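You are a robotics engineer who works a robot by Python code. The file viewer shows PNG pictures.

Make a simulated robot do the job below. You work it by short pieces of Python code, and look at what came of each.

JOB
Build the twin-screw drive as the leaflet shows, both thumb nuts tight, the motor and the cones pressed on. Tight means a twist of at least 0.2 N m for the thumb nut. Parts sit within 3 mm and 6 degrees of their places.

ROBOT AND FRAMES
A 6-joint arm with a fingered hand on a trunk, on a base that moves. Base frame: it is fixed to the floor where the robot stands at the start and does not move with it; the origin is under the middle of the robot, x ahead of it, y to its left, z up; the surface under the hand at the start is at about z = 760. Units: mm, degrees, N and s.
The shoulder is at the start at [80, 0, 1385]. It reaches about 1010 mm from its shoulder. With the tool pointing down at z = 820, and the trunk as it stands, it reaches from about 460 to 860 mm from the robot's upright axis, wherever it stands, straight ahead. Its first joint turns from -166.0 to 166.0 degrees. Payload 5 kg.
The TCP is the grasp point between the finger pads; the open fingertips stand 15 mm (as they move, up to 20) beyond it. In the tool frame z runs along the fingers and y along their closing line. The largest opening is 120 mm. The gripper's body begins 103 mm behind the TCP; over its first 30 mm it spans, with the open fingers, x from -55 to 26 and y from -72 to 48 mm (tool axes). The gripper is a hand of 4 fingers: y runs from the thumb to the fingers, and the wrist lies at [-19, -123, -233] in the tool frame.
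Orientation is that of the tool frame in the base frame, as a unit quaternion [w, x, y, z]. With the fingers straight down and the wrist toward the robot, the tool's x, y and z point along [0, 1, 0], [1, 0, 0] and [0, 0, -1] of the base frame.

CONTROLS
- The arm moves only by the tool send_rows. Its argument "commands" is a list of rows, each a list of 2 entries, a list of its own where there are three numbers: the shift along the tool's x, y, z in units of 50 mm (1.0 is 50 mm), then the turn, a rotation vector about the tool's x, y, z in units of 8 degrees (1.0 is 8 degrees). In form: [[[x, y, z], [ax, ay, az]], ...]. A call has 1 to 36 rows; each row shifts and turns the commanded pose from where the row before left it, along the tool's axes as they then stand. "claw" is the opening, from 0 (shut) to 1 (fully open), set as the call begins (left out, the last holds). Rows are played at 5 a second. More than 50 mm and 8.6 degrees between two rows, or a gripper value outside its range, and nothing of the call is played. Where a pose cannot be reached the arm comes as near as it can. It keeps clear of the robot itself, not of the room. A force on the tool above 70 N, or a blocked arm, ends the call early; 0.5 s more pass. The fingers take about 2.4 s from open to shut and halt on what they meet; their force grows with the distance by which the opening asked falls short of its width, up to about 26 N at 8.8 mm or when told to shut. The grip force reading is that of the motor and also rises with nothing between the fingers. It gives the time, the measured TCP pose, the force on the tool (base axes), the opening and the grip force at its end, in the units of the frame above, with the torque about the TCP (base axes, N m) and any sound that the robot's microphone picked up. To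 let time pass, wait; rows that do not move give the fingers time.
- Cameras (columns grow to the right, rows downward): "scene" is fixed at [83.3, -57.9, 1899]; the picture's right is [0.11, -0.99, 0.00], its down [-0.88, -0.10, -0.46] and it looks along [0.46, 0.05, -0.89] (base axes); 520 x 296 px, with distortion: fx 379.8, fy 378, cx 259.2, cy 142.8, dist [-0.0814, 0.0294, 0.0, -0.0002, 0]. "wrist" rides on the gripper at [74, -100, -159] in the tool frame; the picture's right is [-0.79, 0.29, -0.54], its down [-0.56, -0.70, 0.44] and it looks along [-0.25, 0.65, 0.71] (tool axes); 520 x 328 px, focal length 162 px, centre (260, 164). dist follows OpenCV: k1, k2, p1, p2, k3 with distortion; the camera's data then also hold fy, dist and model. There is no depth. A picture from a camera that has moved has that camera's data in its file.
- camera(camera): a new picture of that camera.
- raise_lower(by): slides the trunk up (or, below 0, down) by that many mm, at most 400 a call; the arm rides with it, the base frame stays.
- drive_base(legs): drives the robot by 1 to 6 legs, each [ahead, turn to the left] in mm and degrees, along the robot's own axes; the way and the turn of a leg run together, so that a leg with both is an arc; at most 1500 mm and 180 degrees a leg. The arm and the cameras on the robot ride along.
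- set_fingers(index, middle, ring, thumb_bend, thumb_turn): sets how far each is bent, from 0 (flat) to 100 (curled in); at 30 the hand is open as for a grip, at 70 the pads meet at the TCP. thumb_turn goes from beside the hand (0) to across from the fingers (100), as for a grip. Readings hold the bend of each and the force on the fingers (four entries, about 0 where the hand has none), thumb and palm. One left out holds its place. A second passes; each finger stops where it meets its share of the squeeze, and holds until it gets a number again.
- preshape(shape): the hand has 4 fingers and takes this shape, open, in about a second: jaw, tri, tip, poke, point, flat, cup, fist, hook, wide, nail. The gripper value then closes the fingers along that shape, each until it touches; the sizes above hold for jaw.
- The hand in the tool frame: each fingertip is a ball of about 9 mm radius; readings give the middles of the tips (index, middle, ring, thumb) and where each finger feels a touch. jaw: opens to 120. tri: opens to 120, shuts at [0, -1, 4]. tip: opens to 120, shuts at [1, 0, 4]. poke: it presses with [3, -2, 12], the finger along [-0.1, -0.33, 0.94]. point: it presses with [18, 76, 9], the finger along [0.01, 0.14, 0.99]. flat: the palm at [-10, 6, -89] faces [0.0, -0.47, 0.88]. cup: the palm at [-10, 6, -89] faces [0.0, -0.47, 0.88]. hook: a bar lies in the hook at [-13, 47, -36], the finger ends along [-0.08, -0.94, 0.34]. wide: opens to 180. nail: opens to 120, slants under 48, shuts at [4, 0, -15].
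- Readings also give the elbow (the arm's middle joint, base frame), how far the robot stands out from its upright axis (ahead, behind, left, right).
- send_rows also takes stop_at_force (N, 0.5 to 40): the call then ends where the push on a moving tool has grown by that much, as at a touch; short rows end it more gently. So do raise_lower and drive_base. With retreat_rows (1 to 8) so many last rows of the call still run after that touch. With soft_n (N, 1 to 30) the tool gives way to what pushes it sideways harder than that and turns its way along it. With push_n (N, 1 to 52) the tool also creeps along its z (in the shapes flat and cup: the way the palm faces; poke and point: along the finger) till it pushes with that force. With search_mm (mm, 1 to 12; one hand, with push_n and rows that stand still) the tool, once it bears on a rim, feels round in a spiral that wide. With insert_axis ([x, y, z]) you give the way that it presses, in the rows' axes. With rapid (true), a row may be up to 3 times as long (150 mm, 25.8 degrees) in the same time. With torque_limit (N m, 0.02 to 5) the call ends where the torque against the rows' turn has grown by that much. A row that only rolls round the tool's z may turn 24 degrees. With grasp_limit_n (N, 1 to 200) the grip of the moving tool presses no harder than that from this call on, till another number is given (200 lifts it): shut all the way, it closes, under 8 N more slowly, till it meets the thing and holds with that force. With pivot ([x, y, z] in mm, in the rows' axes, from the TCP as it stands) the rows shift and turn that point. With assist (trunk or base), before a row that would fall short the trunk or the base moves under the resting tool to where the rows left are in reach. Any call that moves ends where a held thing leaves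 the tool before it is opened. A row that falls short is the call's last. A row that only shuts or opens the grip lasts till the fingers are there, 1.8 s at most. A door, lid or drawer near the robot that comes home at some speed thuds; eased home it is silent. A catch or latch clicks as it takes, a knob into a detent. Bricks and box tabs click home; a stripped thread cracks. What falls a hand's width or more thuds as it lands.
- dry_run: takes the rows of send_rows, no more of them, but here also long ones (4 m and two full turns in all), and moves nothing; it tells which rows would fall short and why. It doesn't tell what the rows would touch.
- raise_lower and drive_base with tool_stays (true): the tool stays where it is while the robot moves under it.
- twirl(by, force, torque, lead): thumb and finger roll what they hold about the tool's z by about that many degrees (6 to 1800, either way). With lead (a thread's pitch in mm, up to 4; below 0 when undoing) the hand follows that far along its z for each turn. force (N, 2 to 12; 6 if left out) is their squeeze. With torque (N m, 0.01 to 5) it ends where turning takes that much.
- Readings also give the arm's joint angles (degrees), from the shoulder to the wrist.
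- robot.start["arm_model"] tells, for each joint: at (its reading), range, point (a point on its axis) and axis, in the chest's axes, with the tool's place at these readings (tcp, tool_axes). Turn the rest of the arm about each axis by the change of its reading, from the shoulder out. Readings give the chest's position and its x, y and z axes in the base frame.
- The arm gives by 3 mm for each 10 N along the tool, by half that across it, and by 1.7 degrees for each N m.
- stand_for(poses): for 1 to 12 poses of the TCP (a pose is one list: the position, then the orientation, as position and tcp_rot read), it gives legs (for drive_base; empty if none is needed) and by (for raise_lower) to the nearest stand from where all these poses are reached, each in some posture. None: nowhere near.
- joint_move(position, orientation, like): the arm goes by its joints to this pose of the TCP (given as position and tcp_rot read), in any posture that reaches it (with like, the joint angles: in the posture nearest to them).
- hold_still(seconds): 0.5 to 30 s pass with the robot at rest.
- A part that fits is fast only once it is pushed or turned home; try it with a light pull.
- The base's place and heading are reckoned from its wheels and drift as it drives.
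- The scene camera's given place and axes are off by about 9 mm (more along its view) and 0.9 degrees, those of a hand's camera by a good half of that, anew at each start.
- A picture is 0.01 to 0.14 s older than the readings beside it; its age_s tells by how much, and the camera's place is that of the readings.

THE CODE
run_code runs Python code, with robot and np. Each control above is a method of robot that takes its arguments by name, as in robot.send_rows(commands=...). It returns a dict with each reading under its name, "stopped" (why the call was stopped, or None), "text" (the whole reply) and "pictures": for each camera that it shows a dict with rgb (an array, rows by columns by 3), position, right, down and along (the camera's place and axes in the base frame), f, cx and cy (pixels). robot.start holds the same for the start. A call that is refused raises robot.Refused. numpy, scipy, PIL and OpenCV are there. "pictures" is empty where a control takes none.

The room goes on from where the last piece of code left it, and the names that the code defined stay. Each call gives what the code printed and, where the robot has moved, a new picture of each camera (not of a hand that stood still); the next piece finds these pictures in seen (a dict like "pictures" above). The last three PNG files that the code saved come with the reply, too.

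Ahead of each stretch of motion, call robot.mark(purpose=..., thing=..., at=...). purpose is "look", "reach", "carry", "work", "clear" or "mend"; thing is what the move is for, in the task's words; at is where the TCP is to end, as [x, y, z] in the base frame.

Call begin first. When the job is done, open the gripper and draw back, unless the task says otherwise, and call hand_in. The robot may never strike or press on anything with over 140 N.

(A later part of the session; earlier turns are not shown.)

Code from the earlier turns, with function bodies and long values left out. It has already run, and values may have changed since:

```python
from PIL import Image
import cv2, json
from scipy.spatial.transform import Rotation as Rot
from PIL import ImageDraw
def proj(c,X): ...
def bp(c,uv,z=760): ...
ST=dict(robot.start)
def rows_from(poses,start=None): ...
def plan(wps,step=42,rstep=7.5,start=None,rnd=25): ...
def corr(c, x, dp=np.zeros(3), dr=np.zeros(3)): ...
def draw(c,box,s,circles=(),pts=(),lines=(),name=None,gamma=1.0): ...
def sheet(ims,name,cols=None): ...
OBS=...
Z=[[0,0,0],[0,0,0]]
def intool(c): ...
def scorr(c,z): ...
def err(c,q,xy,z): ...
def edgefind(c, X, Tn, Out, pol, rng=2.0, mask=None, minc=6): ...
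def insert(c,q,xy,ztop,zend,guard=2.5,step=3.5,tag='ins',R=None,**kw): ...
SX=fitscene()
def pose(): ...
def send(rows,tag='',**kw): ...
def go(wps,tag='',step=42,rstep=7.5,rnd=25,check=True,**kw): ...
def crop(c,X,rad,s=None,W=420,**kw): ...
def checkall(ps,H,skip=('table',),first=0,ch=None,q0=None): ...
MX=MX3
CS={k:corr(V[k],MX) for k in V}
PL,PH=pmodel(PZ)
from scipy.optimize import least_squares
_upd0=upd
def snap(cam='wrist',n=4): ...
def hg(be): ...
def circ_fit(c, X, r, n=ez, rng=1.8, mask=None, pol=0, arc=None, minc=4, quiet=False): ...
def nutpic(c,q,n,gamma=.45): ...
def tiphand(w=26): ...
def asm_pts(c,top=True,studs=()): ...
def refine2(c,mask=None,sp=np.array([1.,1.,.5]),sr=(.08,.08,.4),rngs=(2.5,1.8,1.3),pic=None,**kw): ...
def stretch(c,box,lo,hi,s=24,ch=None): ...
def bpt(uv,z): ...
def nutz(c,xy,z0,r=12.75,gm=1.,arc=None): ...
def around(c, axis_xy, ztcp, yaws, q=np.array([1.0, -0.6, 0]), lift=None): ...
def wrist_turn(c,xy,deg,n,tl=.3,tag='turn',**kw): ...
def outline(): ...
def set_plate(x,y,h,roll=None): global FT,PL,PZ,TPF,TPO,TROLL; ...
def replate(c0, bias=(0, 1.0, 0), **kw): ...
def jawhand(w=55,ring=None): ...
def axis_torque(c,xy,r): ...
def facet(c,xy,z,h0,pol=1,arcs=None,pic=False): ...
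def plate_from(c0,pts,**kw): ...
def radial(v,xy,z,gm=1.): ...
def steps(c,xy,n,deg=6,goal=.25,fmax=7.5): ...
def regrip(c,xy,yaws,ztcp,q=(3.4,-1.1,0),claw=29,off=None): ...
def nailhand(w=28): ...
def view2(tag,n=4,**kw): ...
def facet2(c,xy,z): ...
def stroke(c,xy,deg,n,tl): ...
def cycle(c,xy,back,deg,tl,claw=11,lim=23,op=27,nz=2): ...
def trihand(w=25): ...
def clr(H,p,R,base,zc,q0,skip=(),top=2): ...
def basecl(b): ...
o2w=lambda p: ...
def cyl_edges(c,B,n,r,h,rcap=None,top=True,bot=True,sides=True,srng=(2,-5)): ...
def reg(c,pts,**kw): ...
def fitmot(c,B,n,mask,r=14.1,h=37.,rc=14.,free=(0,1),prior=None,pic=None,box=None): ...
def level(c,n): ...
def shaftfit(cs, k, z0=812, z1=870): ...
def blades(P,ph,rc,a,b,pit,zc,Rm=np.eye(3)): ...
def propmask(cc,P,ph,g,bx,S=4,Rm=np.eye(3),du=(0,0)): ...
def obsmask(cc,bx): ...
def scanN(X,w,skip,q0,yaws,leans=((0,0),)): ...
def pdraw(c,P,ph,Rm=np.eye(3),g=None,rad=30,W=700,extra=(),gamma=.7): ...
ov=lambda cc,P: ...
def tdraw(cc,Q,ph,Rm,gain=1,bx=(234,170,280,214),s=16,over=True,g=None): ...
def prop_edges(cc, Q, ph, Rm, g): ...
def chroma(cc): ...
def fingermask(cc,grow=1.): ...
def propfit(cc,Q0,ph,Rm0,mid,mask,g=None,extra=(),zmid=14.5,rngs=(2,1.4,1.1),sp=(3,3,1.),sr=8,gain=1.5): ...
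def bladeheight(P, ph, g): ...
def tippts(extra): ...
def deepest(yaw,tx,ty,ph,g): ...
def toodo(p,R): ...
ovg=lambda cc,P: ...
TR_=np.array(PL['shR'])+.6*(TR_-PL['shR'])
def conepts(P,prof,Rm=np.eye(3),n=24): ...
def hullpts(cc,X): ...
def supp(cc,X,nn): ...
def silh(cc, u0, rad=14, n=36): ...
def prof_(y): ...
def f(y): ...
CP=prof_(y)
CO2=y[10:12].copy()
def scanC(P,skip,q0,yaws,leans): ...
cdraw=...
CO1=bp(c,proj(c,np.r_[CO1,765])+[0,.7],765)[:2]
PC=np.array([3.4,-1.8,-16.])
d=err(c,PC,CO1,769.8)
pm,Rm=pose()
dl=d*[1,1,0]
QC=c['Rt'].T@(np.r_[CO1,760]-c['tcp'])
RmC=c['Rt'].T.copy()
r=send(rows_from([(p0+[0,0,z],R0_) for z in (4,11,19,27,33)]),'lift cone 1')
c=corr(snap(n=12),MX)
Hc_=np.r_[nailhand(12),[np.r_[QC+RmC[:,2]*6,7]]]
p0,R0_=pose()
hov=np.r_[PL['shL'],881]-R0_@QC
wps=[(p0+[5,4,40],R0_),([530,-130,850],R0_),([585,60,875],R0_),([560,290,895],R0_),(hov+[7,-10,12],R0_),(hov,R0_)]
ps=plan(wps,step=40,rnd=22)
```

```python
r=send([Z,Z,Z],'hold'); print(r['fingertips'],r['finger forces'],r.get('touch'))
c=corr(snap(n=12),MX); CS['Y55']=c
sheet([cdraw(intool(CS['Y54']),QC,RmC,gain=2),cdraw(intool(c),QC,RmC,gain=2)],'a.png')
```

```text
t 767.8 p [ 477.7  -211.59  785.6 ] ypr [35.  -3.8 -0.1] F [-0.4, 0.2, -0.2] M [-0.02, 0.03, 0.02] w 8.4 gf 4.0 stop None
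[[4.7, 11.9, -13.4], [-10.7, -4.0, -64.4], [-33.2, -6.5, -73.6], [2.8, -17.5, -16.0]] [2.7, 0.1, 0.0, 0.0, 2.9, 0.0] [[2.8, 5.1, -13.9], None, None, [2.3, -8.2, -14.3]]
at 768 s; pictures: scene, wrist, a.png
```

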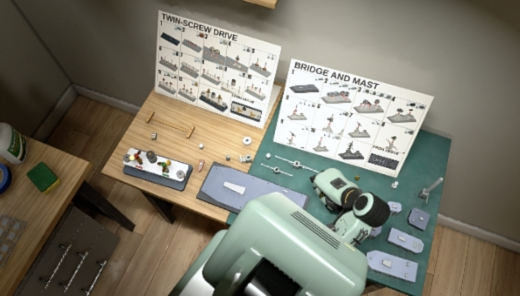

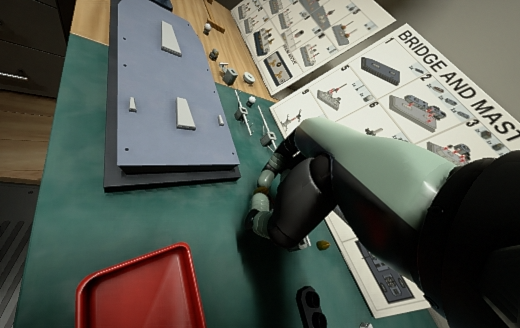

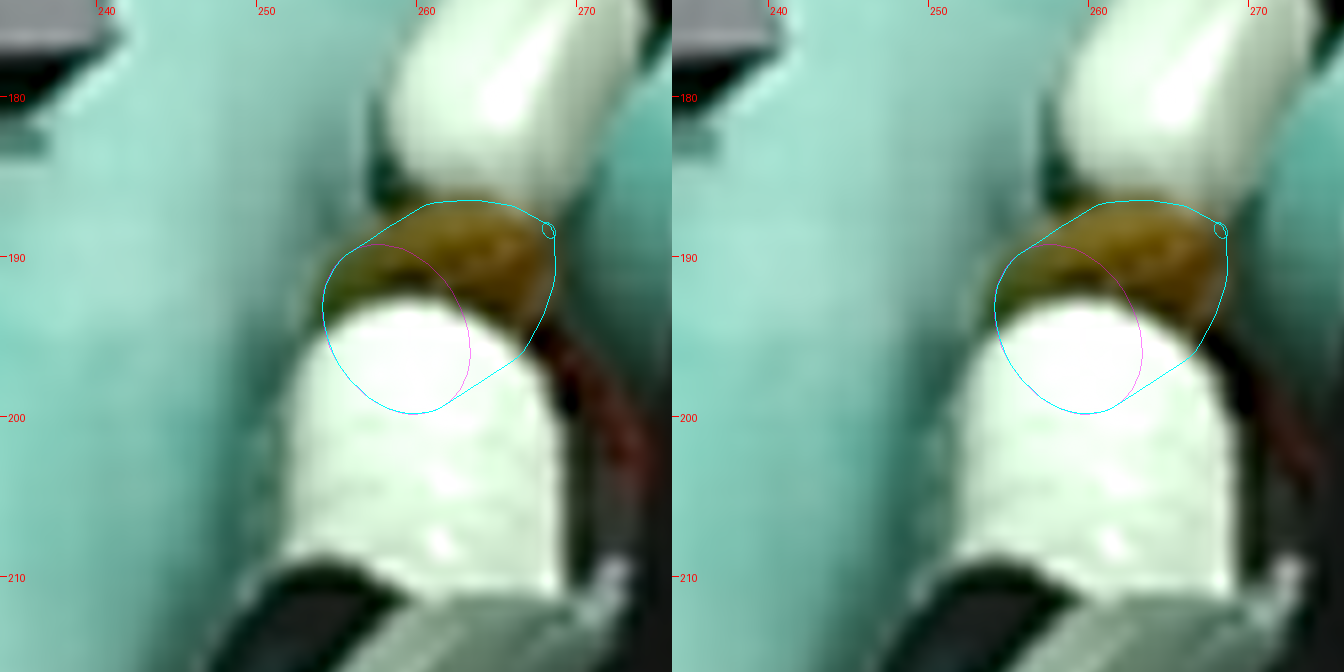

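```python
QC=np.array([3.0,-2.5,-5.6]); p0,R0_=pose(); hov=np.r_[PL['shL'],881.5]-R0_@QC
wps=[(p0+[5,4,40],R0_),([535,-130,845],R0_),([590,60,868],R0_),([560,290,893],R0_),(hov+[7,-10,12],R0_),(hov,R0_)]
r=go(wps,'carry cone 1',step=36,rnd=22); print(r['fingertips'],r['finger forces'],r.get('touch'),r['joint angles'])
c=view2('Y56',n=12)
sheet([cdraw(intool(c),QC,RmC,over=False,gain=1.5),cdraw(intool(c),QC,RmC,gain=1.5)],'a.png'); print(err(c,QC,PL['shL'],874.4))
draw(c,(205,160,315,270),9,gamma=.8,name='b.png',circles=[(np.r_[PL[k_],z],rr) for k_ in ('shL','shR') for z,rr in ((864.5,7.5),(874.4,3))])
```

```text
t 772.3 p [517.47 362.36 876.4 ] ypr [34.8 -3.9  0.2] F [0.9, -0.9, 0.2] M [0.02, 0.05, -0.01] w 6.6 gf 3.0 stop None
[[5.1, 11.4, -14.1], [-11.0, -3.5, -68.6], [-33.0, -5.6, -78.4], [3.3, -15.4, -16.9]] [4.7, 0.1, 0.1, 0.0, 4.5, 0.1] [[4.5, 4.4, -12.8], None, None, [3.0, -8.4, -13.7]] [-82.3, 21.0, 0.0, 114.9, -11.7, -96.3, 12.6]
refine2 [-0.52  0.77  1.1  -0.    0.03  0.14] 137 med px 0.17 sd [0.23 0.24 0.4 ]
[ 0.72342654 -0.87823686 -8.21552973]
at 772 s; pictures: scene, wrist, a.png, b.png
```

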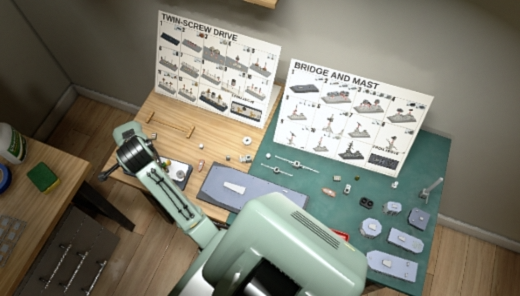

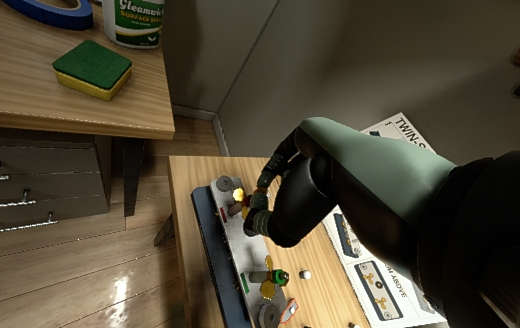

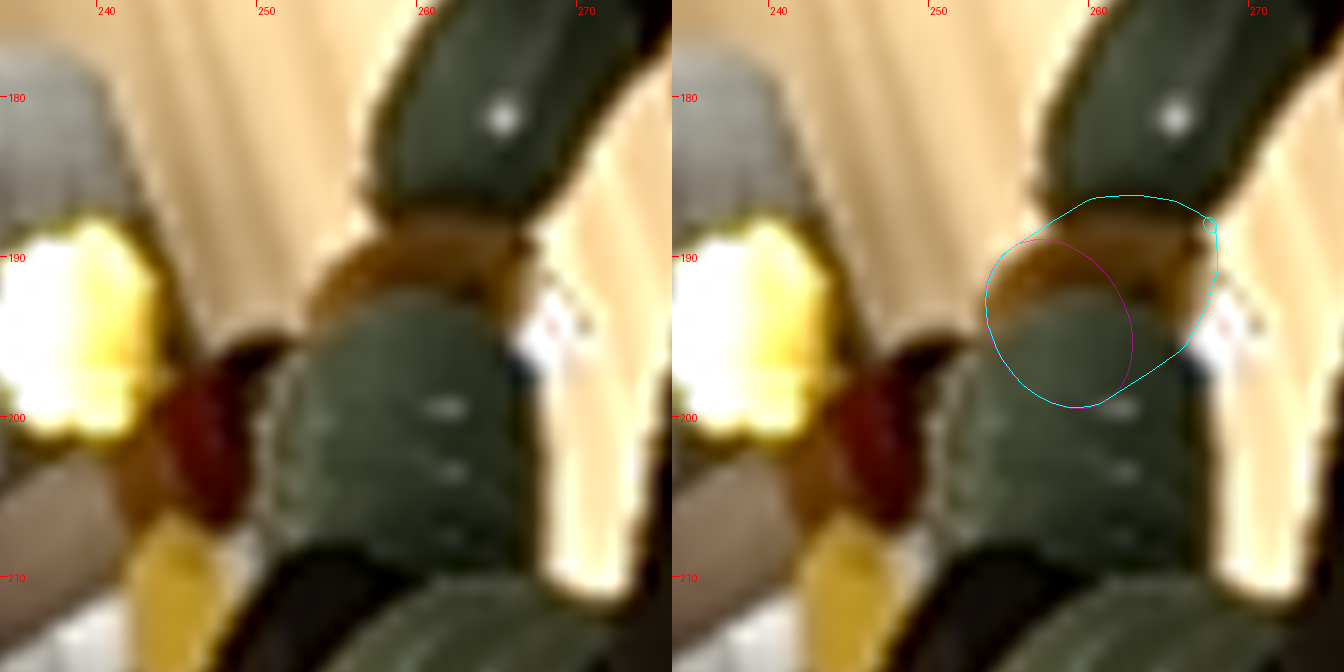

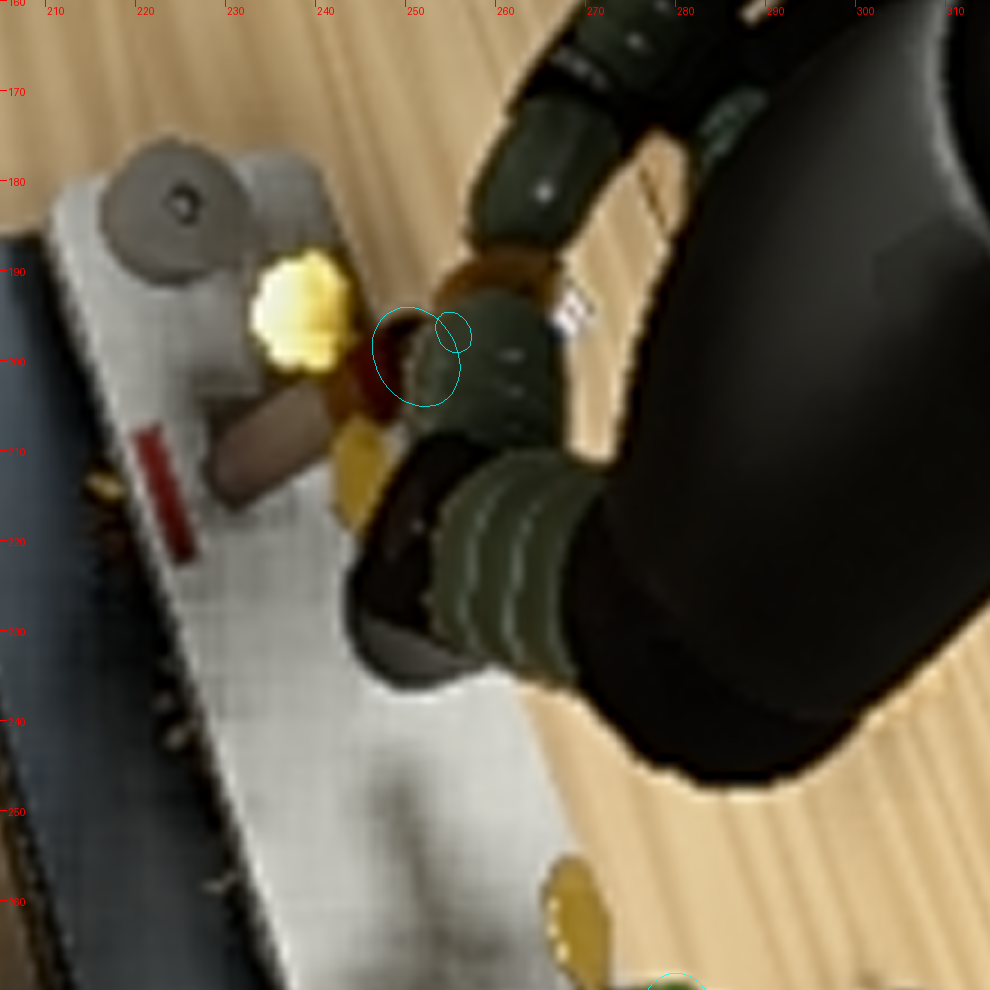

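```python
def conefit(cc,Q0,Rm0,mid,mask,zmid=9.3,sr=4,gain=1.5,pol=1,minc=10):
    ct=intool(cc); x=np.zeros(6); C0=Q0+Rm0[:,2]*zmid; L=conepts(np.zeros(3),CP,n=48)
    def geo(x):
        Rm=Rot.from_rotvec(np.radians([x[3],x[4],0])).as_matrix()@Rm0; return C0+x[:3]-Rm[:,2]*zmid,Rm
    for rng in (1.8,1.3,1.1):
        Q,Rm=geo(x); W=Q+L@Rm.T; u=proj(ct,W); h=cv2.convexHull(u.astype(np.float32),returnPoints=False)[:,0]; X=[];T=[];O=[]
        for a,b in zip(h,np.roll(h,-1)):
            ln=np.linalg.norm(u[a]-u[b])
            for s_ in (np.arange(max(1,int(round(ln/.9))))+.5)/max(1,int(round(ln/.9))):
                p=W[a]+s_*(W[b]-W[a]); t=(W[b]-W[a])/np.linalg.norm(W[b]-W[a]); o=p-(Q+8*Rm[:,2]); X.append(p); T.append(t); O.append(o/np.linalg.norm(o))
        X,T,O=map(np.array,(X,T,O)); uu,nn,ok=edgefind(ct,X,T,O,pol,rng=rng,mask=mask,minc=minc); Xl=(X-Q)@Rm
        def f(y):
            Q,Rm=geo(y); e=(((proj(ct,Q+Xl@Rm.T)-uu)*nn).sum(1)[ok]+y[5])/.45; n=Rm[:,2]; v=np.array(mid)-Q; off=v-n*(v@n)
            return np.r_[np.sign(e)*np.sqrt(np.log1p(e*e)),off[:2]/[.6,.35],(v@n-zmid)/1.,y[3:5]/sr,y[5]/.25]
        s=least_squares(f,x); x=s.x
    Q,Rm=geo(x); Cv=np.linalg.inv(s.jac.T@s.jac); J=np.stack([(geo(x+.01*e)[0]-Q)/.01 for e in np.eye(6)],1)
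    print('Q',Q.round(2),'sd',np.sqrt(np.diag(J@Cv@J.T)).round(2),'N',Rm[:,2].round(3),'x',x.round(1),int(ok.sum()))
    I=cdraw(ct,Q,Rm,gain=gain); d=ImageDraw.Draw(I)
    for p_ in uu[ok]: xx,yy=(p_-[234,174])*16; d.ellipse([xx-2,yy-2,xx+2,yy+2],fill=(255,0,255))
    return Q,Rm,I
mk_=fingermask(c,0)
Q1,R1,I1=conefit(c,np.array([3.5,-2.7,-4.2]),RmC,(3.9,-2.0,-13.3),mk_); I1.save('a.png'); print(err(c,Q1,PL['shL'],874.4),(c['Rt']@R1[:,2]).round(3))
sheet([crop(CS[t],np.r_[PL['shL'],868],14,W=400,gamma=.8,circles=[(np.r_[PL['shL'],874.4],3),(np.r_[PL['shL'],864.5],7.5)]) for t in ('Y48','Y49','Y50')],'b.png')
```

```text
Q [ 2.43 -2.99 -4.75] sd [0.39 0.55 0.61] N [ 0.027  0.096 -0.995] x [-0.8 -0.  -0.5  1.7 -1.6  0.1] 22
[ 0.74821212 -0.1649879  -7.32933912] [0.01  0.037 0.999]
at 772 s; pictures: a.png, b.png
```

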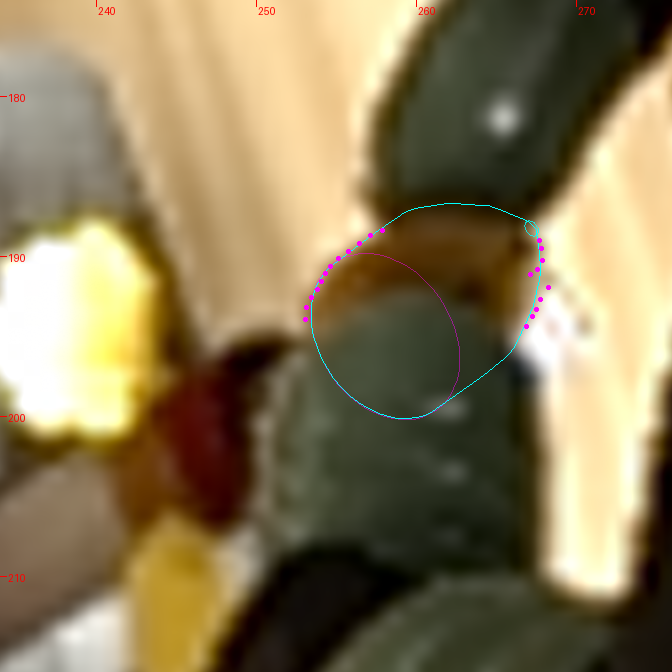

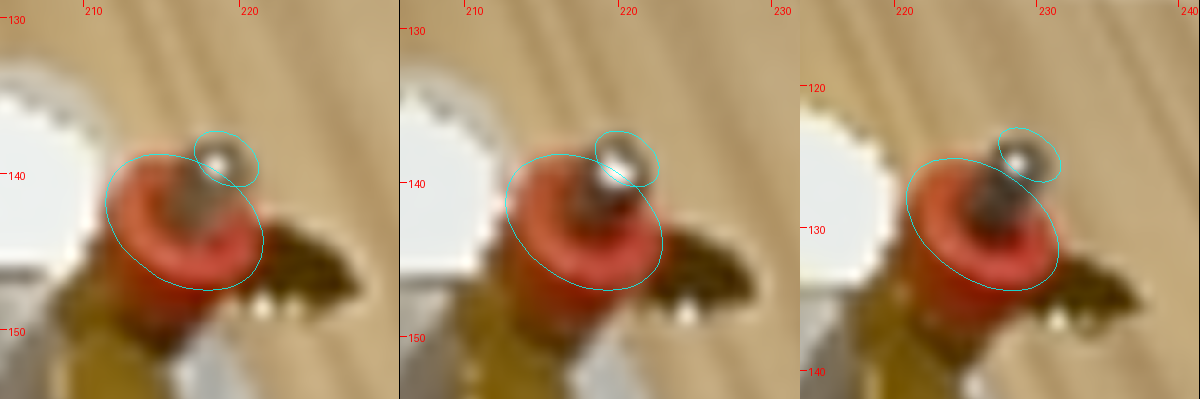

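```python
QC=np.array([2.65,-2.85,-4.7]); RmC=R1.copy(); TL=np.array(PL['shL'])+[-.5,0]
r=insert(c,QC,TL,874.4,863,guard=2.5,step=2.6,tag='cone L')
c=view2('Y57',n=12); print(err(c,QC,TL,864.5),'raw z',(pose()[0]+pose()[1]@QC)[2],r['fingertips'])
sheet([cdraw(intool(c),QC,RmC,over=False,gain=1.5),cdraw(intool(c),QC,RmC,gain=1.5)],'a.png')
```

```text
offset [ 0.26 -0.43 -7.29]
t 774.5 p [517.8  363.35 861.9 ] ypr [34.9 -3.9  0.3] F [-0.8, 0.6, 1.8] M [-0.02, 0.03, 0.0] w 7.8 gf 4.9 stop stopped in row 8: the force on the tool changed by as much as was asked; the commanded pose now lies on the row's line, as far along as the tool got
[[3.7, 5.7, -13.0], None, None, [3.3, -9.7, -14.1]] [4.8, 0.0, 0.0, 0.0, 5.3, 0.0]
refine2 [-1.13  0.26  0.64 -0.    0.03  0.1 ] 127 med px 0.15 sd [0.22 0.22 0.38]
[ 1.10518697  0.29578705 -2.35257802] raw z 866.3929405516683 [[5.0, 10.8, -15.5], [-10.4, -2.4, -65.5], [-33.1, -5.6, -75.1], [4.5, -16.3, -17.4]]
at 775 s; pictures: scene, wrist, a.png
```

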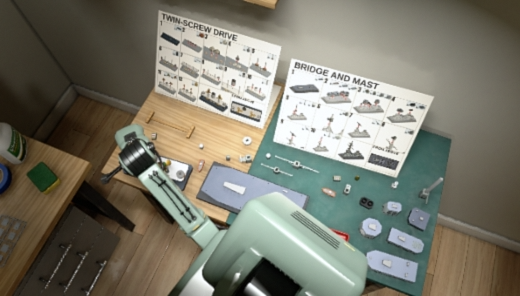

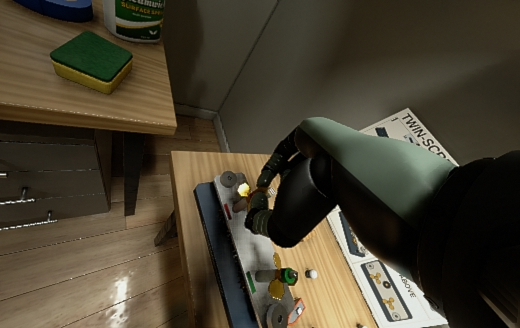

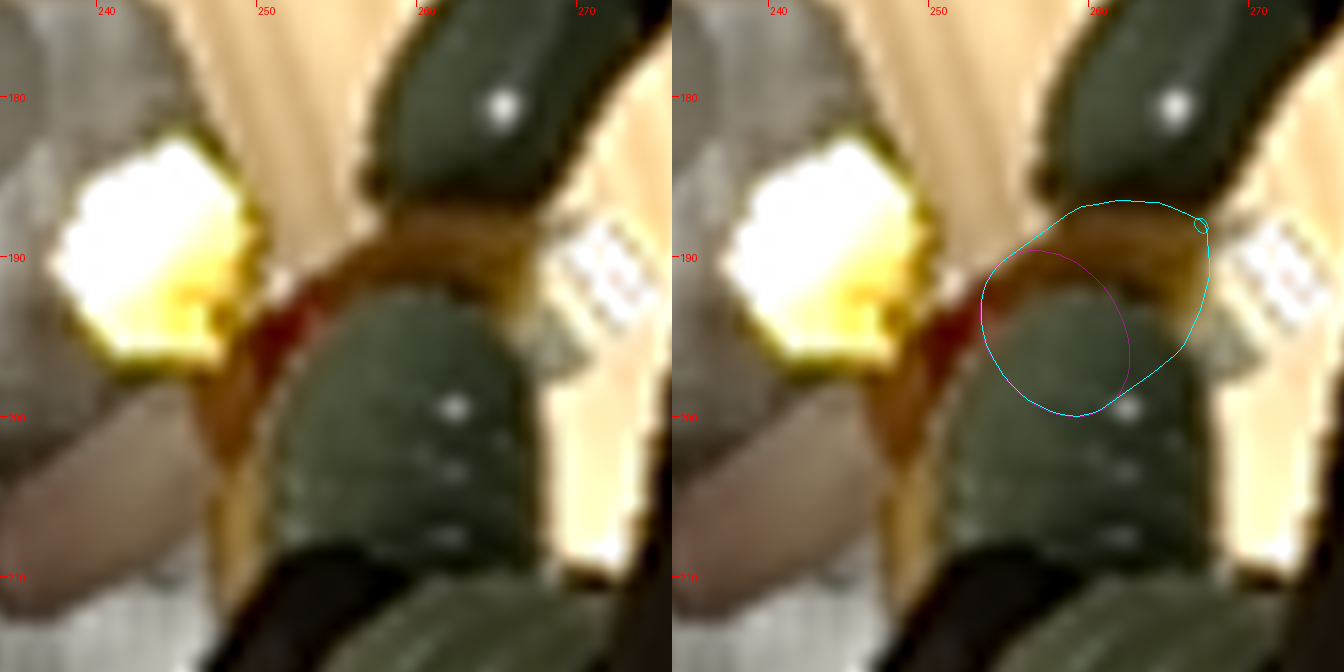

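```python
robot.mark(purpose='work',thing='first cone',at=(pose()[0]-[0,0,2]).round(0).tolist())
pm,Rm=pose()
ps=[(pm,Rm),(pm+[0,0,-.5],Rm)]+[(pm+[0,0,-z],Rm) for z in (1.5,3,4.5,6,7,7,7)]
r=send(rows_from(ps),'press cone L',grasp_limit_n=20,stop_at_force=12); print(r['finger forces'],r.get('touch'),r['fingertips'],[l for l in r['text'].split('\n') if 'mean' in l or 'sound' in l])
c=view2('Y58',n=12); print(err(c,QC,TL,864.5),'raw z',(pose()[0]+pose()[1]@QC)[2])
sheet([cdraw(intool(c),QC,RmC,over=False,gain=1.5),cdraw(intool(c),QC,RmC,gain=1.5)],'a.png')
```

```text
t 776.5 p [517.89 363.05 861.5 ] ypr [34.8 -4.3  0.2] F [0.0, -2.5, 10.3] M [-0.03, 0.04, 0.0] w 7.4 gf 20.3 stop None
[20.6, 0.0, 0.0, 0.0, 21.3, 0.1] [[5.4, 4.4, -9.6], None, None, [4.7, -9.2, -10.6]] [[9.1, 10.7, -15.1], [-10.8, -3.2, -69.0], [-33.5, -5.0, -77.4], [3.6, -14.4, -17.0]] ['mean force: [0.44, 0.01, 11.68]']
refine2 [-0.92  0.15  0.59 -0.    0.03  0.12] 131 med px 0.18 sd [0.21 0.22 0.38]
[ 0.90863842  0.64824055 -1.82787427] raw z 865.9929405516683
at 777 s; pictures: scene, wrist, a.png
```

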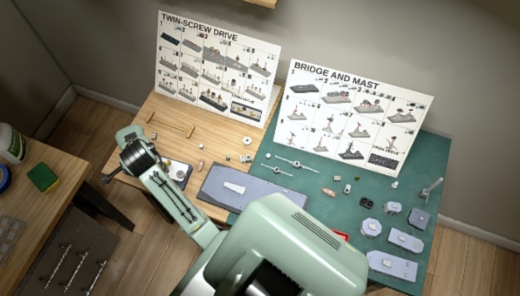

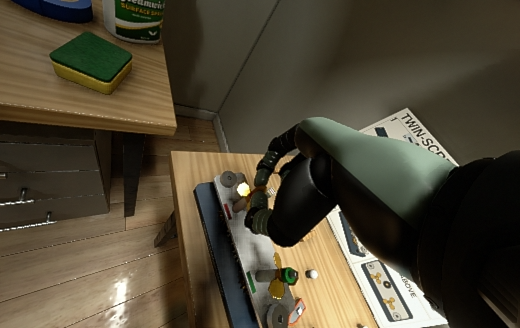

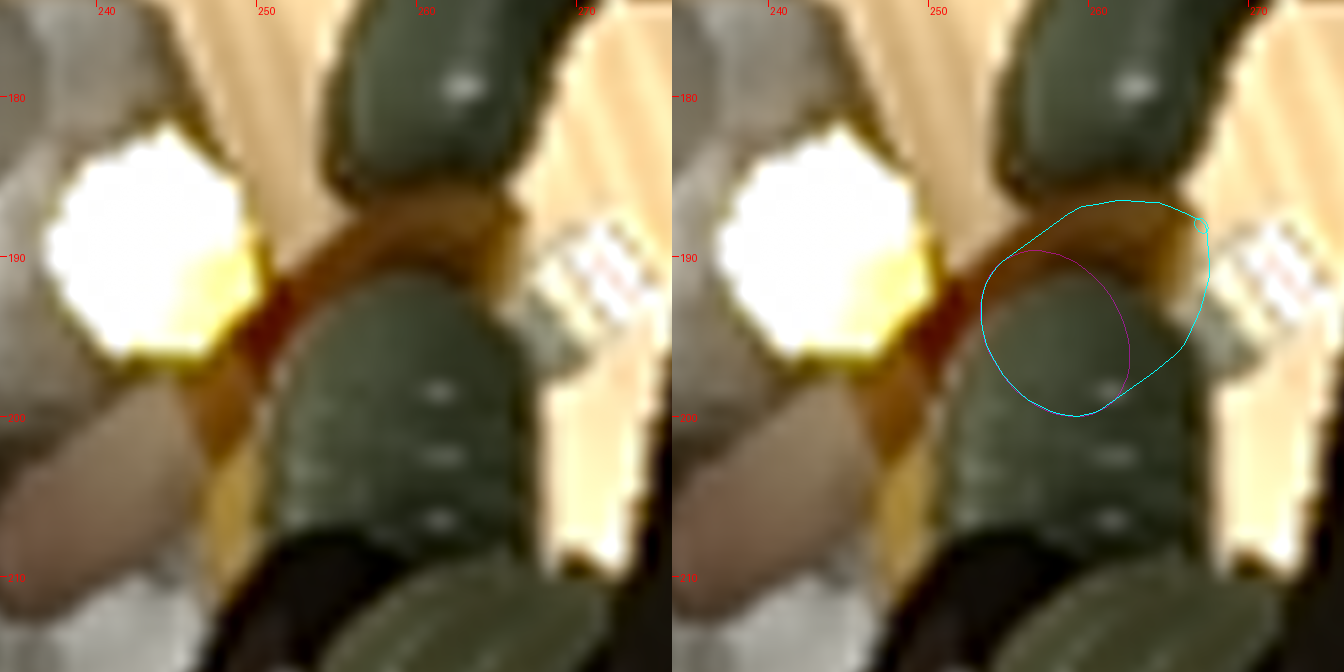

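```python
pm,Rm=pose(); sx=Rm[:,0]*[1,1,0]
ps=[(pm+sx*a+[0,0,-z],Rm) for a,z in ((.3,1),(.6,2),(.8,3),(.8,3.2),(.8,3.2),(.8,3.2))]
r=send(rows_from(ps),'press cone L2',grasp_limit_n=16,stop_at_force=9); print(r['finger forces'],r.get('touch'),r['fingertips'],[l for l in r['text'].split('\n') if 'mean' in l or 'sound' in l])
c=view2('Y59',n=12); print(err(c,QC,TL,864.5),'raw z',(pose()[0]+pose()[1]@QC)[2])
sheet([cdraw(intool(c),QC,RmC,over=False,gain=1.5),cdraw(intool(c),QC,RmC,gain=1.5)],'a.png')
```

```text
t 777.9 p [517.7  363.36 858.6 ] ypr [35.1 -4.4  0.3] F [0.4, 0.2, 13.3] M [0.01, 0.06, 0.03] w 7.6 gf 16.0 stop None
[17.6, 0.0, 0.0, 0.1, 17.5, 0.1] [[8.6, 4.0, -11.6], None, None, [3.2, -7.7, -10.9]] [[14.1, 8.2, -15.7], [-10.8, -3.2, -69.0], [-33.5, -5.0, -77.4], [3.7, -14.6, -17.9]] ['mean force: [-0.45, -0.49, 13.39]']
refine2 [-0.93  0.18  0.7   0.    0.03  0.02] 130 med px 0.17 sd [0.22 0.22 0.37]
[ 0.93063833 -0.65138783  0.37485691] raw z 863.0929405516683
at 778 s; pictures: scene, wrist, a.png
```

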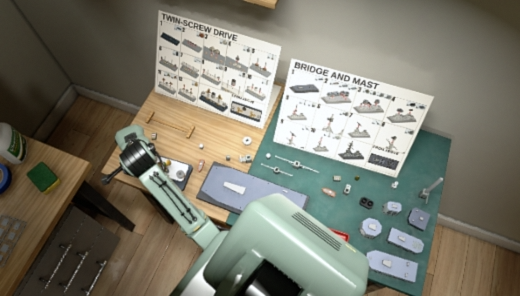

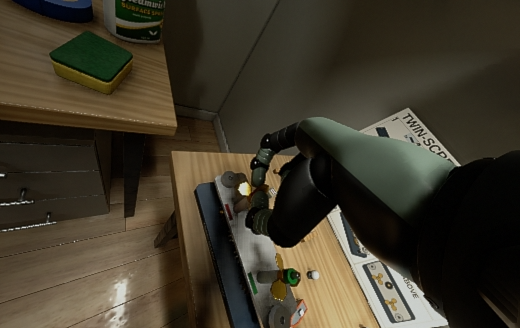

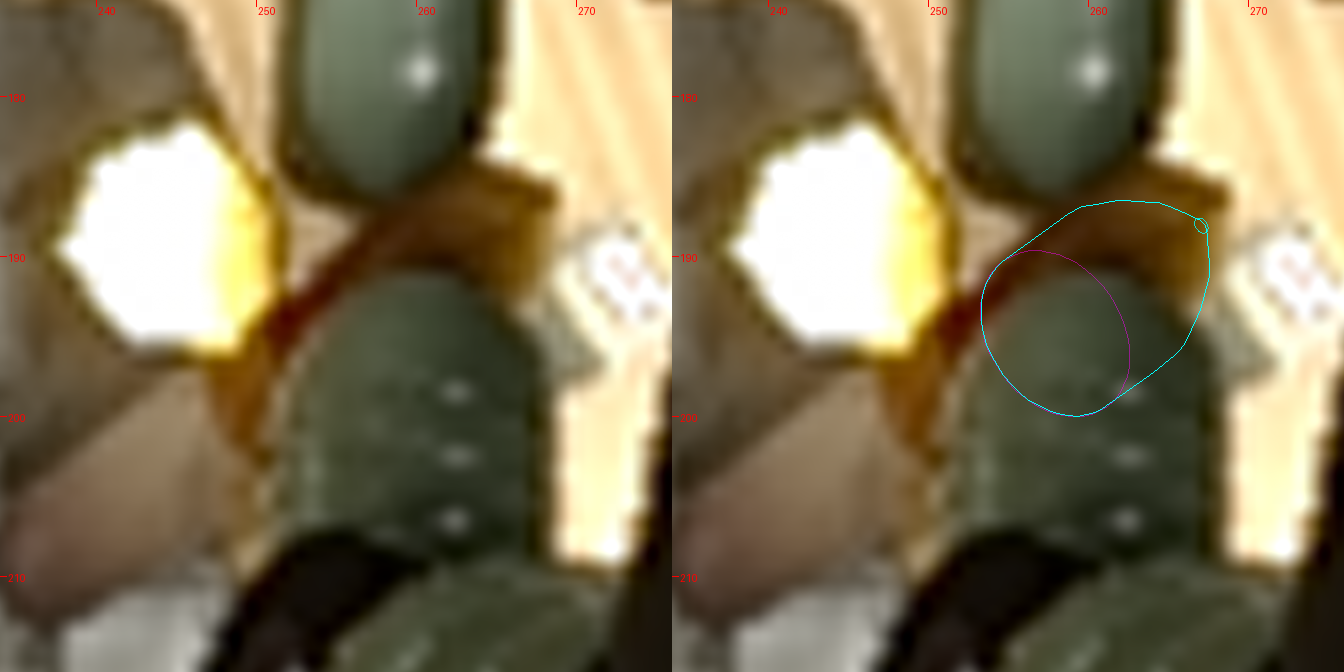

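```python
pm,Rm=pose()
ps=[(pm+[0,0,z],Rm) for z in (2.5,5,7,8.3,9.3,9.3,9.3,9.3)]
r=send(rows_from(ps),'pull cone L',grasp_limit_n=11); print(r['finger forces'],r.get('touch'),r['fingertips'],[l for l in r['text'].split('\n') if 'mean' in l or 'sound' in l])
c=view2('Y60',n=12); print(err(c,QC,TL,864.5),'raw z',(pose()[0]+pose()[1]@QC)[2])
sheet([cdraw(intool(c),QC,RmC,over=False,gain=1.5),cdraw(intool(c),QC,RmC,gain=1.5)],'a.png')
```

```text
t 779.6 p [516.15 365.99 860.2 ] ypr [35.2 -3.7 -0. ] F [-6.2, 7.8, -1.9] M [-0.11, -0.1, 0.05] w 0.0 gf 10.7 stop None
[15.4, 0.0, 0.1, 0.0, 0.0, 0.0] [[4.3, -0.2, -11.3], None, None, None] [[7.3, 3.0, -16.3], [-10.8, -3.2, -69.0], [-33.5, -5.0, -77.4], [4.8, -8.7, -17.2]] ['mean force: [-5.09, 6.84, -2.28]']
refine2 [-1.54 -0.07  0.53 -0.    0.03  0.02] 136 med px 0.14 sd [0.22 0.23 0.37]
[ 3.53400501 -3.0398999  -0.15586886] raw z 864.6929405516684
at 780 s; pictures: scene, wrist, a.png
```

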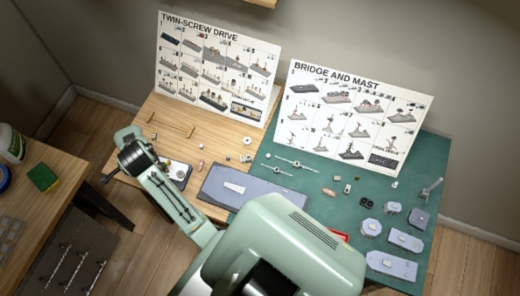

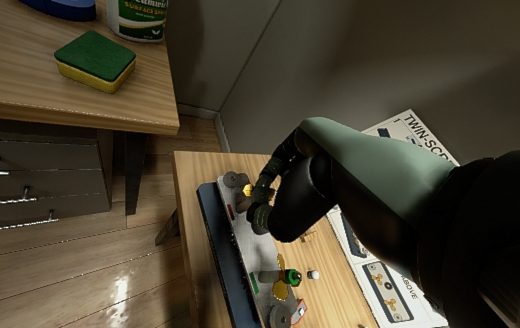

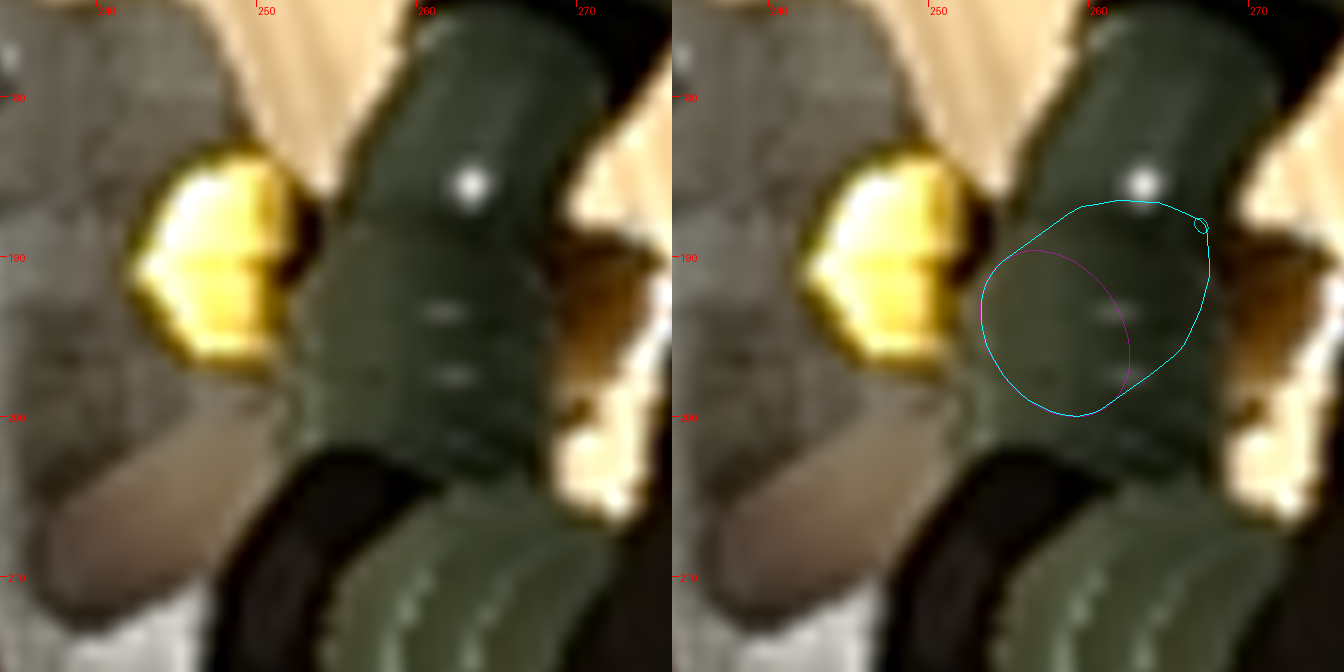

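```python
import inspect
print(ST['text'])
c=corr(snap(n=4),MX)
Image.fromarray(np.clip(np.asarray(c['rgb'],float)*1.3,0,255).astype(np.uint8)).resize((1560,984),Image.LANCZOS).save('a.png')
print(pose(), PL, TL, TR_, CO2)
print(OBS if len(str(OBS))<4000 else list(OBS))
```

```text
time: 779.6
position: [507.6, 377.8, 860.2]
tcp_rot: [0.015, 0.45, 0.892, 0.029]
ft_force: [-6.2, 7.8, -1.9]
mean force: [-5.09, 6.84, -2.28]
moment: [-0.11, -0.1, 0.05]
grip_width: 0.0
finger_force: 10.7
shape: nail
bend: [77.0, 100.0, 100.0, 53.0, 100.0]
finger forces: [15.4, 0.0, 0.1, 0.0, 0.0, 0.0]
fingertips: [[7.3, 3.0, -16.3], [-10.8, -3.2, -69.0], [-33.5, -5.0, -77.4], [4.8, -8.7, -17.2]]
touch: [[4.3, -0.2, -11.3], -, -, -]
joint angles: [-82.7, 19.5, 0.0, 113.8, -11.7, -93.9, 13.1]
elbow: [249.2, 58.9, 877.4]
joints allow a turn about the tool's z of: [60.0, -100.0]
trunk travel left (down, up): [-529.0, 311.0]
robot x, y, heading: [77.2, -48.3, -28.2]
stands out: [296.0, 296.0, 633.0, 338.0]
chest position: [76.5, -45.1, 1249.9]
chest axes: [[0.8815, -0.4721, 0.0009], [0.4721, 0.8815, -0.0007], [-0.0005, 0.001, 1.0]]
heard: pop
(array([516.15, 365.99, 860.2 ]), array([[-0.57259382,  0.81789614,  0.05641115],
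       [ 0.8198391 ,  0.57120183,  0.03990389],
       [ 0.00041508,  0.06909678, -0.99760987]])) {'pin': array([532.15779629, 327.88798041]), 'idL': array([508.58641274, 332.40349563]), 'idR': array([503.31831165, 304.90354816]), 'shL': array([514.6070997 , 363.83200702]), 'shR': array([497.29762468, 273.47503676]), 'studL': array([523.26183721, 409.01049216]), 'studR': array([488.64288718, 228.29655163])} [514.1070997  363.83200702] [496.81654282 273.55871453] [ 557.14705942 -326.94317748]
['dome', 'sh1', 'slab', 'deck', 'cone2', 'boat', 'cabin', 'yard', 'yardm', 'yardp', 'tray', 'coll', 'box', 'fun', 'studL', 'studR', 'yardp2', 'mast', 'mastfoot', 'leg1', 'leg1b', 'leg2', 'leg2b', 'piece', 'tower', 'ant', 'leg2a', 'table', 'towerb', 'ridge', 'ridge2', 'wcoll', 'sbox', 'brack', 'dome2', 'boat2', 'box2', 'yard2', 'plate', 'sh2', 'tp', 'batL', 'batR', 'fun1', 'fun2', 'motor', 'slL', 'slR', 'octa', 'octak', 'propL', 'hubL', 'octab', 'propR', 'hubR', 'coll2']
at 780 s; pictures: a.png
```

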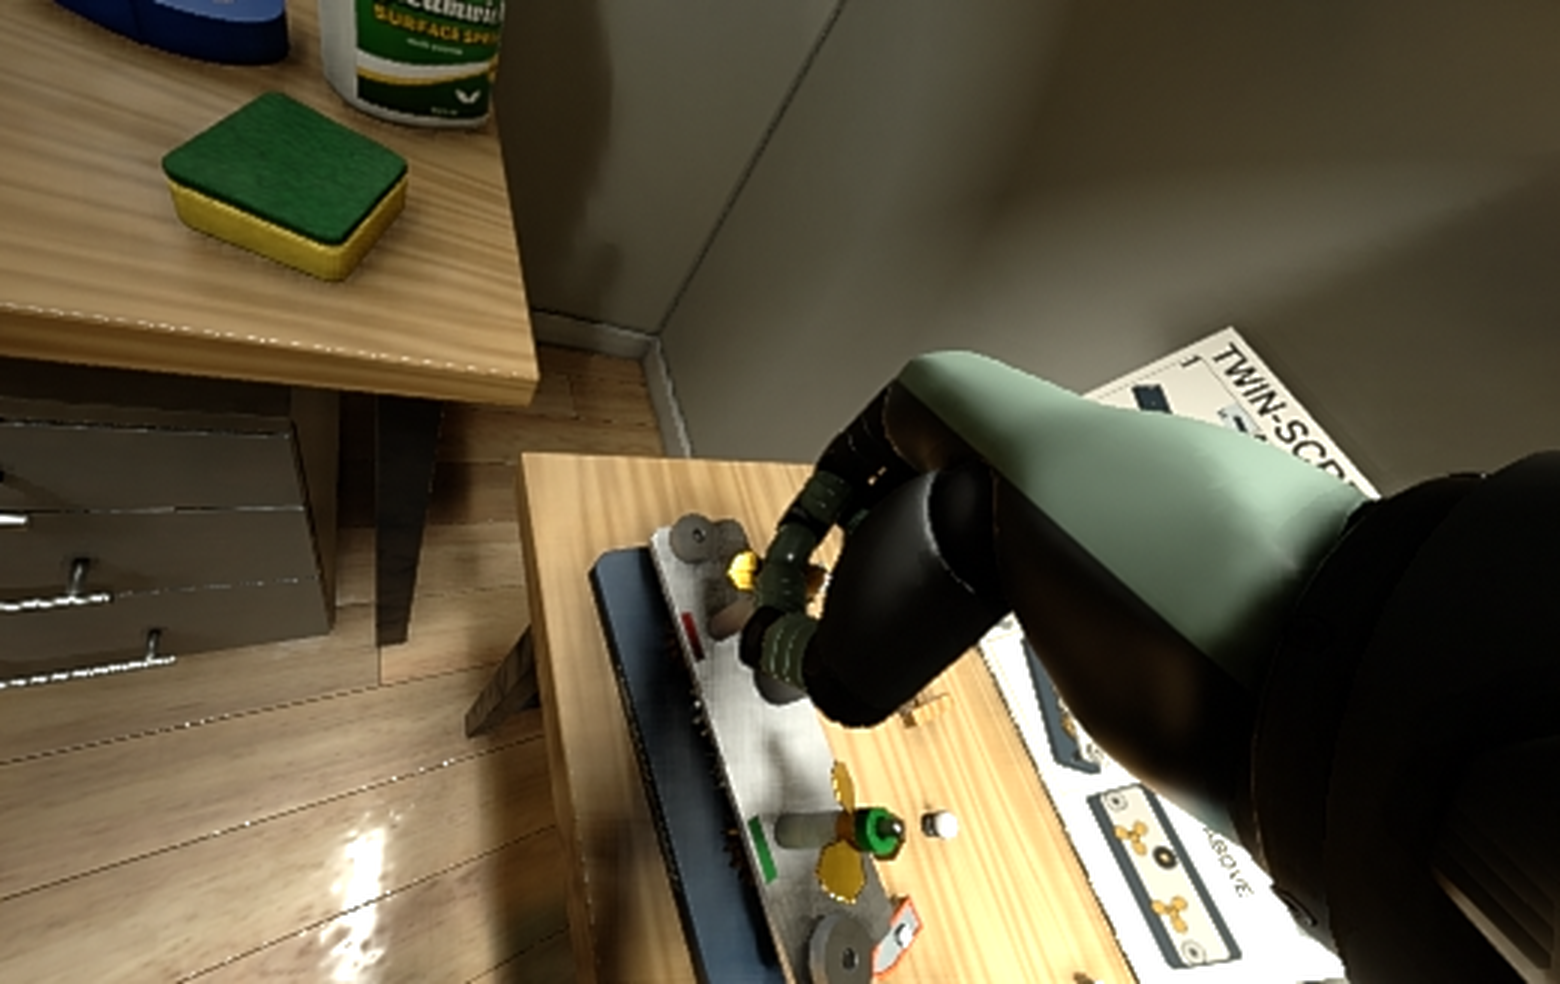

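```python
print(list(CS)[-8:])
def big(cc,bx,s=6,g=1.3):
    a=np.clip(np.asarray(cc['rgb'],float)*g,0,255).astype(np.uint8)
    return Image.fromarray(a).crop(bx).resize(((bx[2]-bx[0])*s,(bx[3]-bx[1])*s),Image.LANCZOS)
bx=(210,160,350,328)
ims=[big(CS[k],bx,4) for k in list(CS)[-3:]]+[big(c,bx,4)]
W=sum(i.width for i in ims); S=Image.new('RGB',(W,ims[0].height)); x=0
for i in ims: S.paste(i,(x,0)); x+=i.width
S.save('a.png')
sc=scorr(snap('scene'),SX)
Image.fromarray(np.clip(np.asarray(sc['rgb'],float),0,255).astype(np.uint8)).resize((1560,888),Image.LANCZOS).save('b.png')
print(bp(c,(313,275),762) if True else '')
```

```text
['Y53', 'Y54', 'Y55', 'Y56', 'Y57', 'Y58', 'Y59', 'Y60']
[620.04953524 186.09453703 762.        ]
at 780 s; pictures: b.png
```

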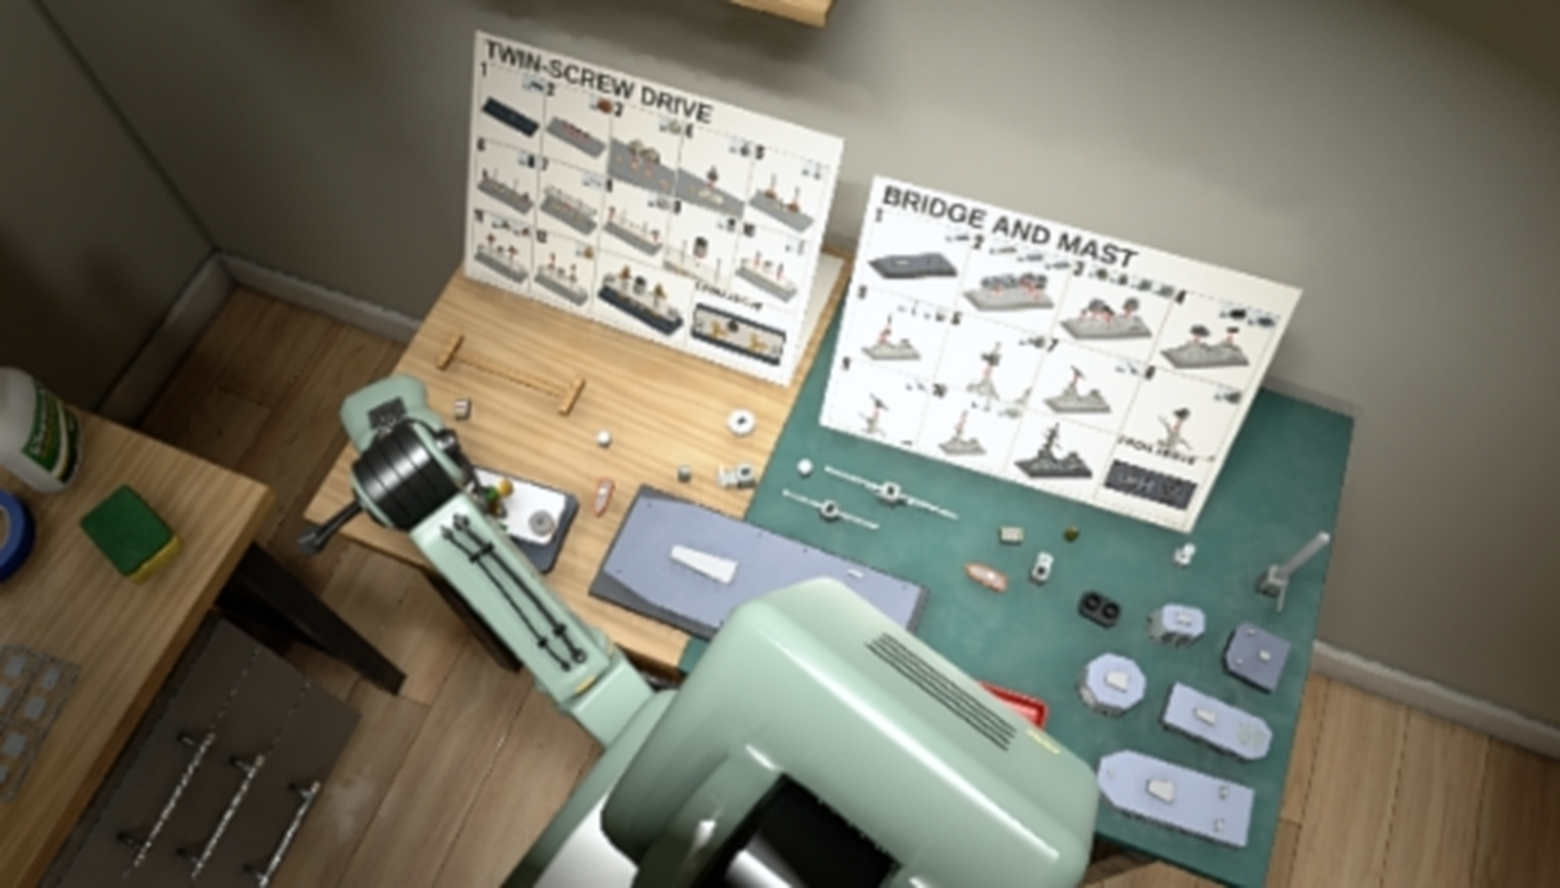

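```python
bx=(228,168,290,230)
ims=[big(CS[k],bx,7,1.6) for k in list(CS)[-2:]]+[big(c,bx,7,1.6)]
W=sum(i.width for i in ims); S=Image.new('RGB',(W,ims[0].height)); x=0
for i in ims: S.paste(i,(x,0)); x+=i.width
S.save('c1.png')
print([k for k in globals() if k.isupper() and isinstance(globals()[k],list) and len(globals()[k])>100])
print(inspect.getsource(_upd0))
```

```text
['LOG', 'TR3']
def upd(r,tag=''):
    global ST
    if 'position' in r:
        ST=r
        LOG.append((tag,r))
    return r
at 780 s; pictures: c1.png
```

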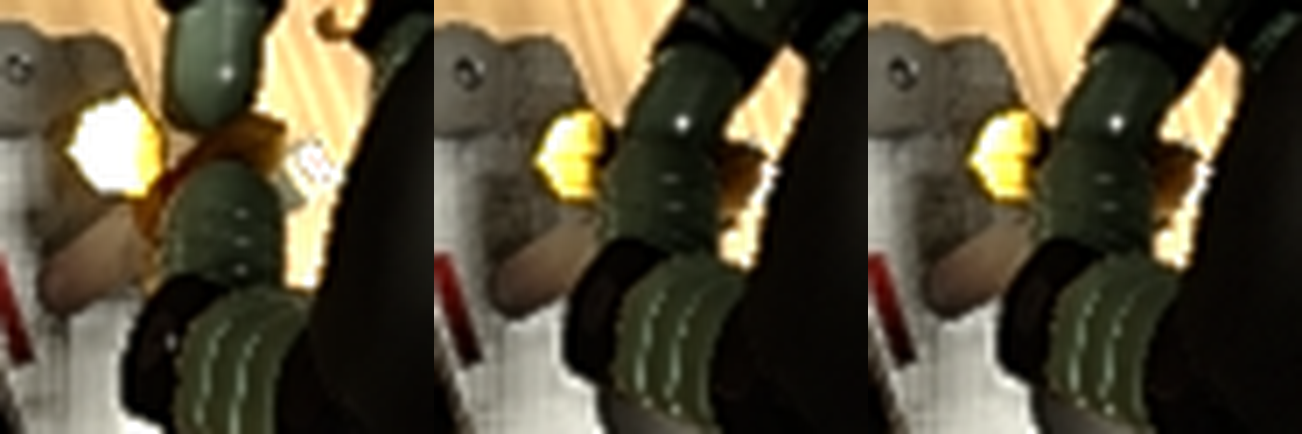

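```python
c=view2('Y61',n=8)
P=np.r_[TL,865.5]
bx=(236,168,290,222)
I1=cdraw(c,P,bx=bx,gain=2.2,s=13,over=False); I2=cdraw(c,P,bx=bx,gain=2.2,s=13)
d=ImageDraw.Draw(I2)
for q,col in [(ST['fingertips'][0],'red'),(ST['fingertips'][3],'lime'),((4.3,-.2,-11.3),'yellow')]:
    X=c['tcp']+c['Rt']@np.array(q); u=(proj(c,X[None])[0]-bx[:2])*13; d.ellipse([u[0]-5,u[1]-5,u[0]+5,u[1]+5],fill=col); print(X.round(1))
for z in (850,857,865,874.4):
    u=(proj(c,np.r_[TL,z][None])[0]-bx[:2])*13; d.ellipse([u[0]-3,u[1]-3,u[0]+3,u[1]+3],fill='white')
S=Image.new('RGB',(I1.width*2,I1.height)); S.paste(I1,(0,0)); S.paste(I2,(I1.width,0)); S.save('c2.png')
print(c['tcp'])
```

```text
refine2 [-1.55 -0.04  0.56 -0.    0.03  0.02] 137 med px 0.14 sd [0.22 0.23 0.37]
[512.  373.6 876.6]
[503.9 364.8 876.8]
[511.4 369.5 871.4]
[514.65920254 366.54773142 860.17786414]
at 780 s; pictures: c2.png
```

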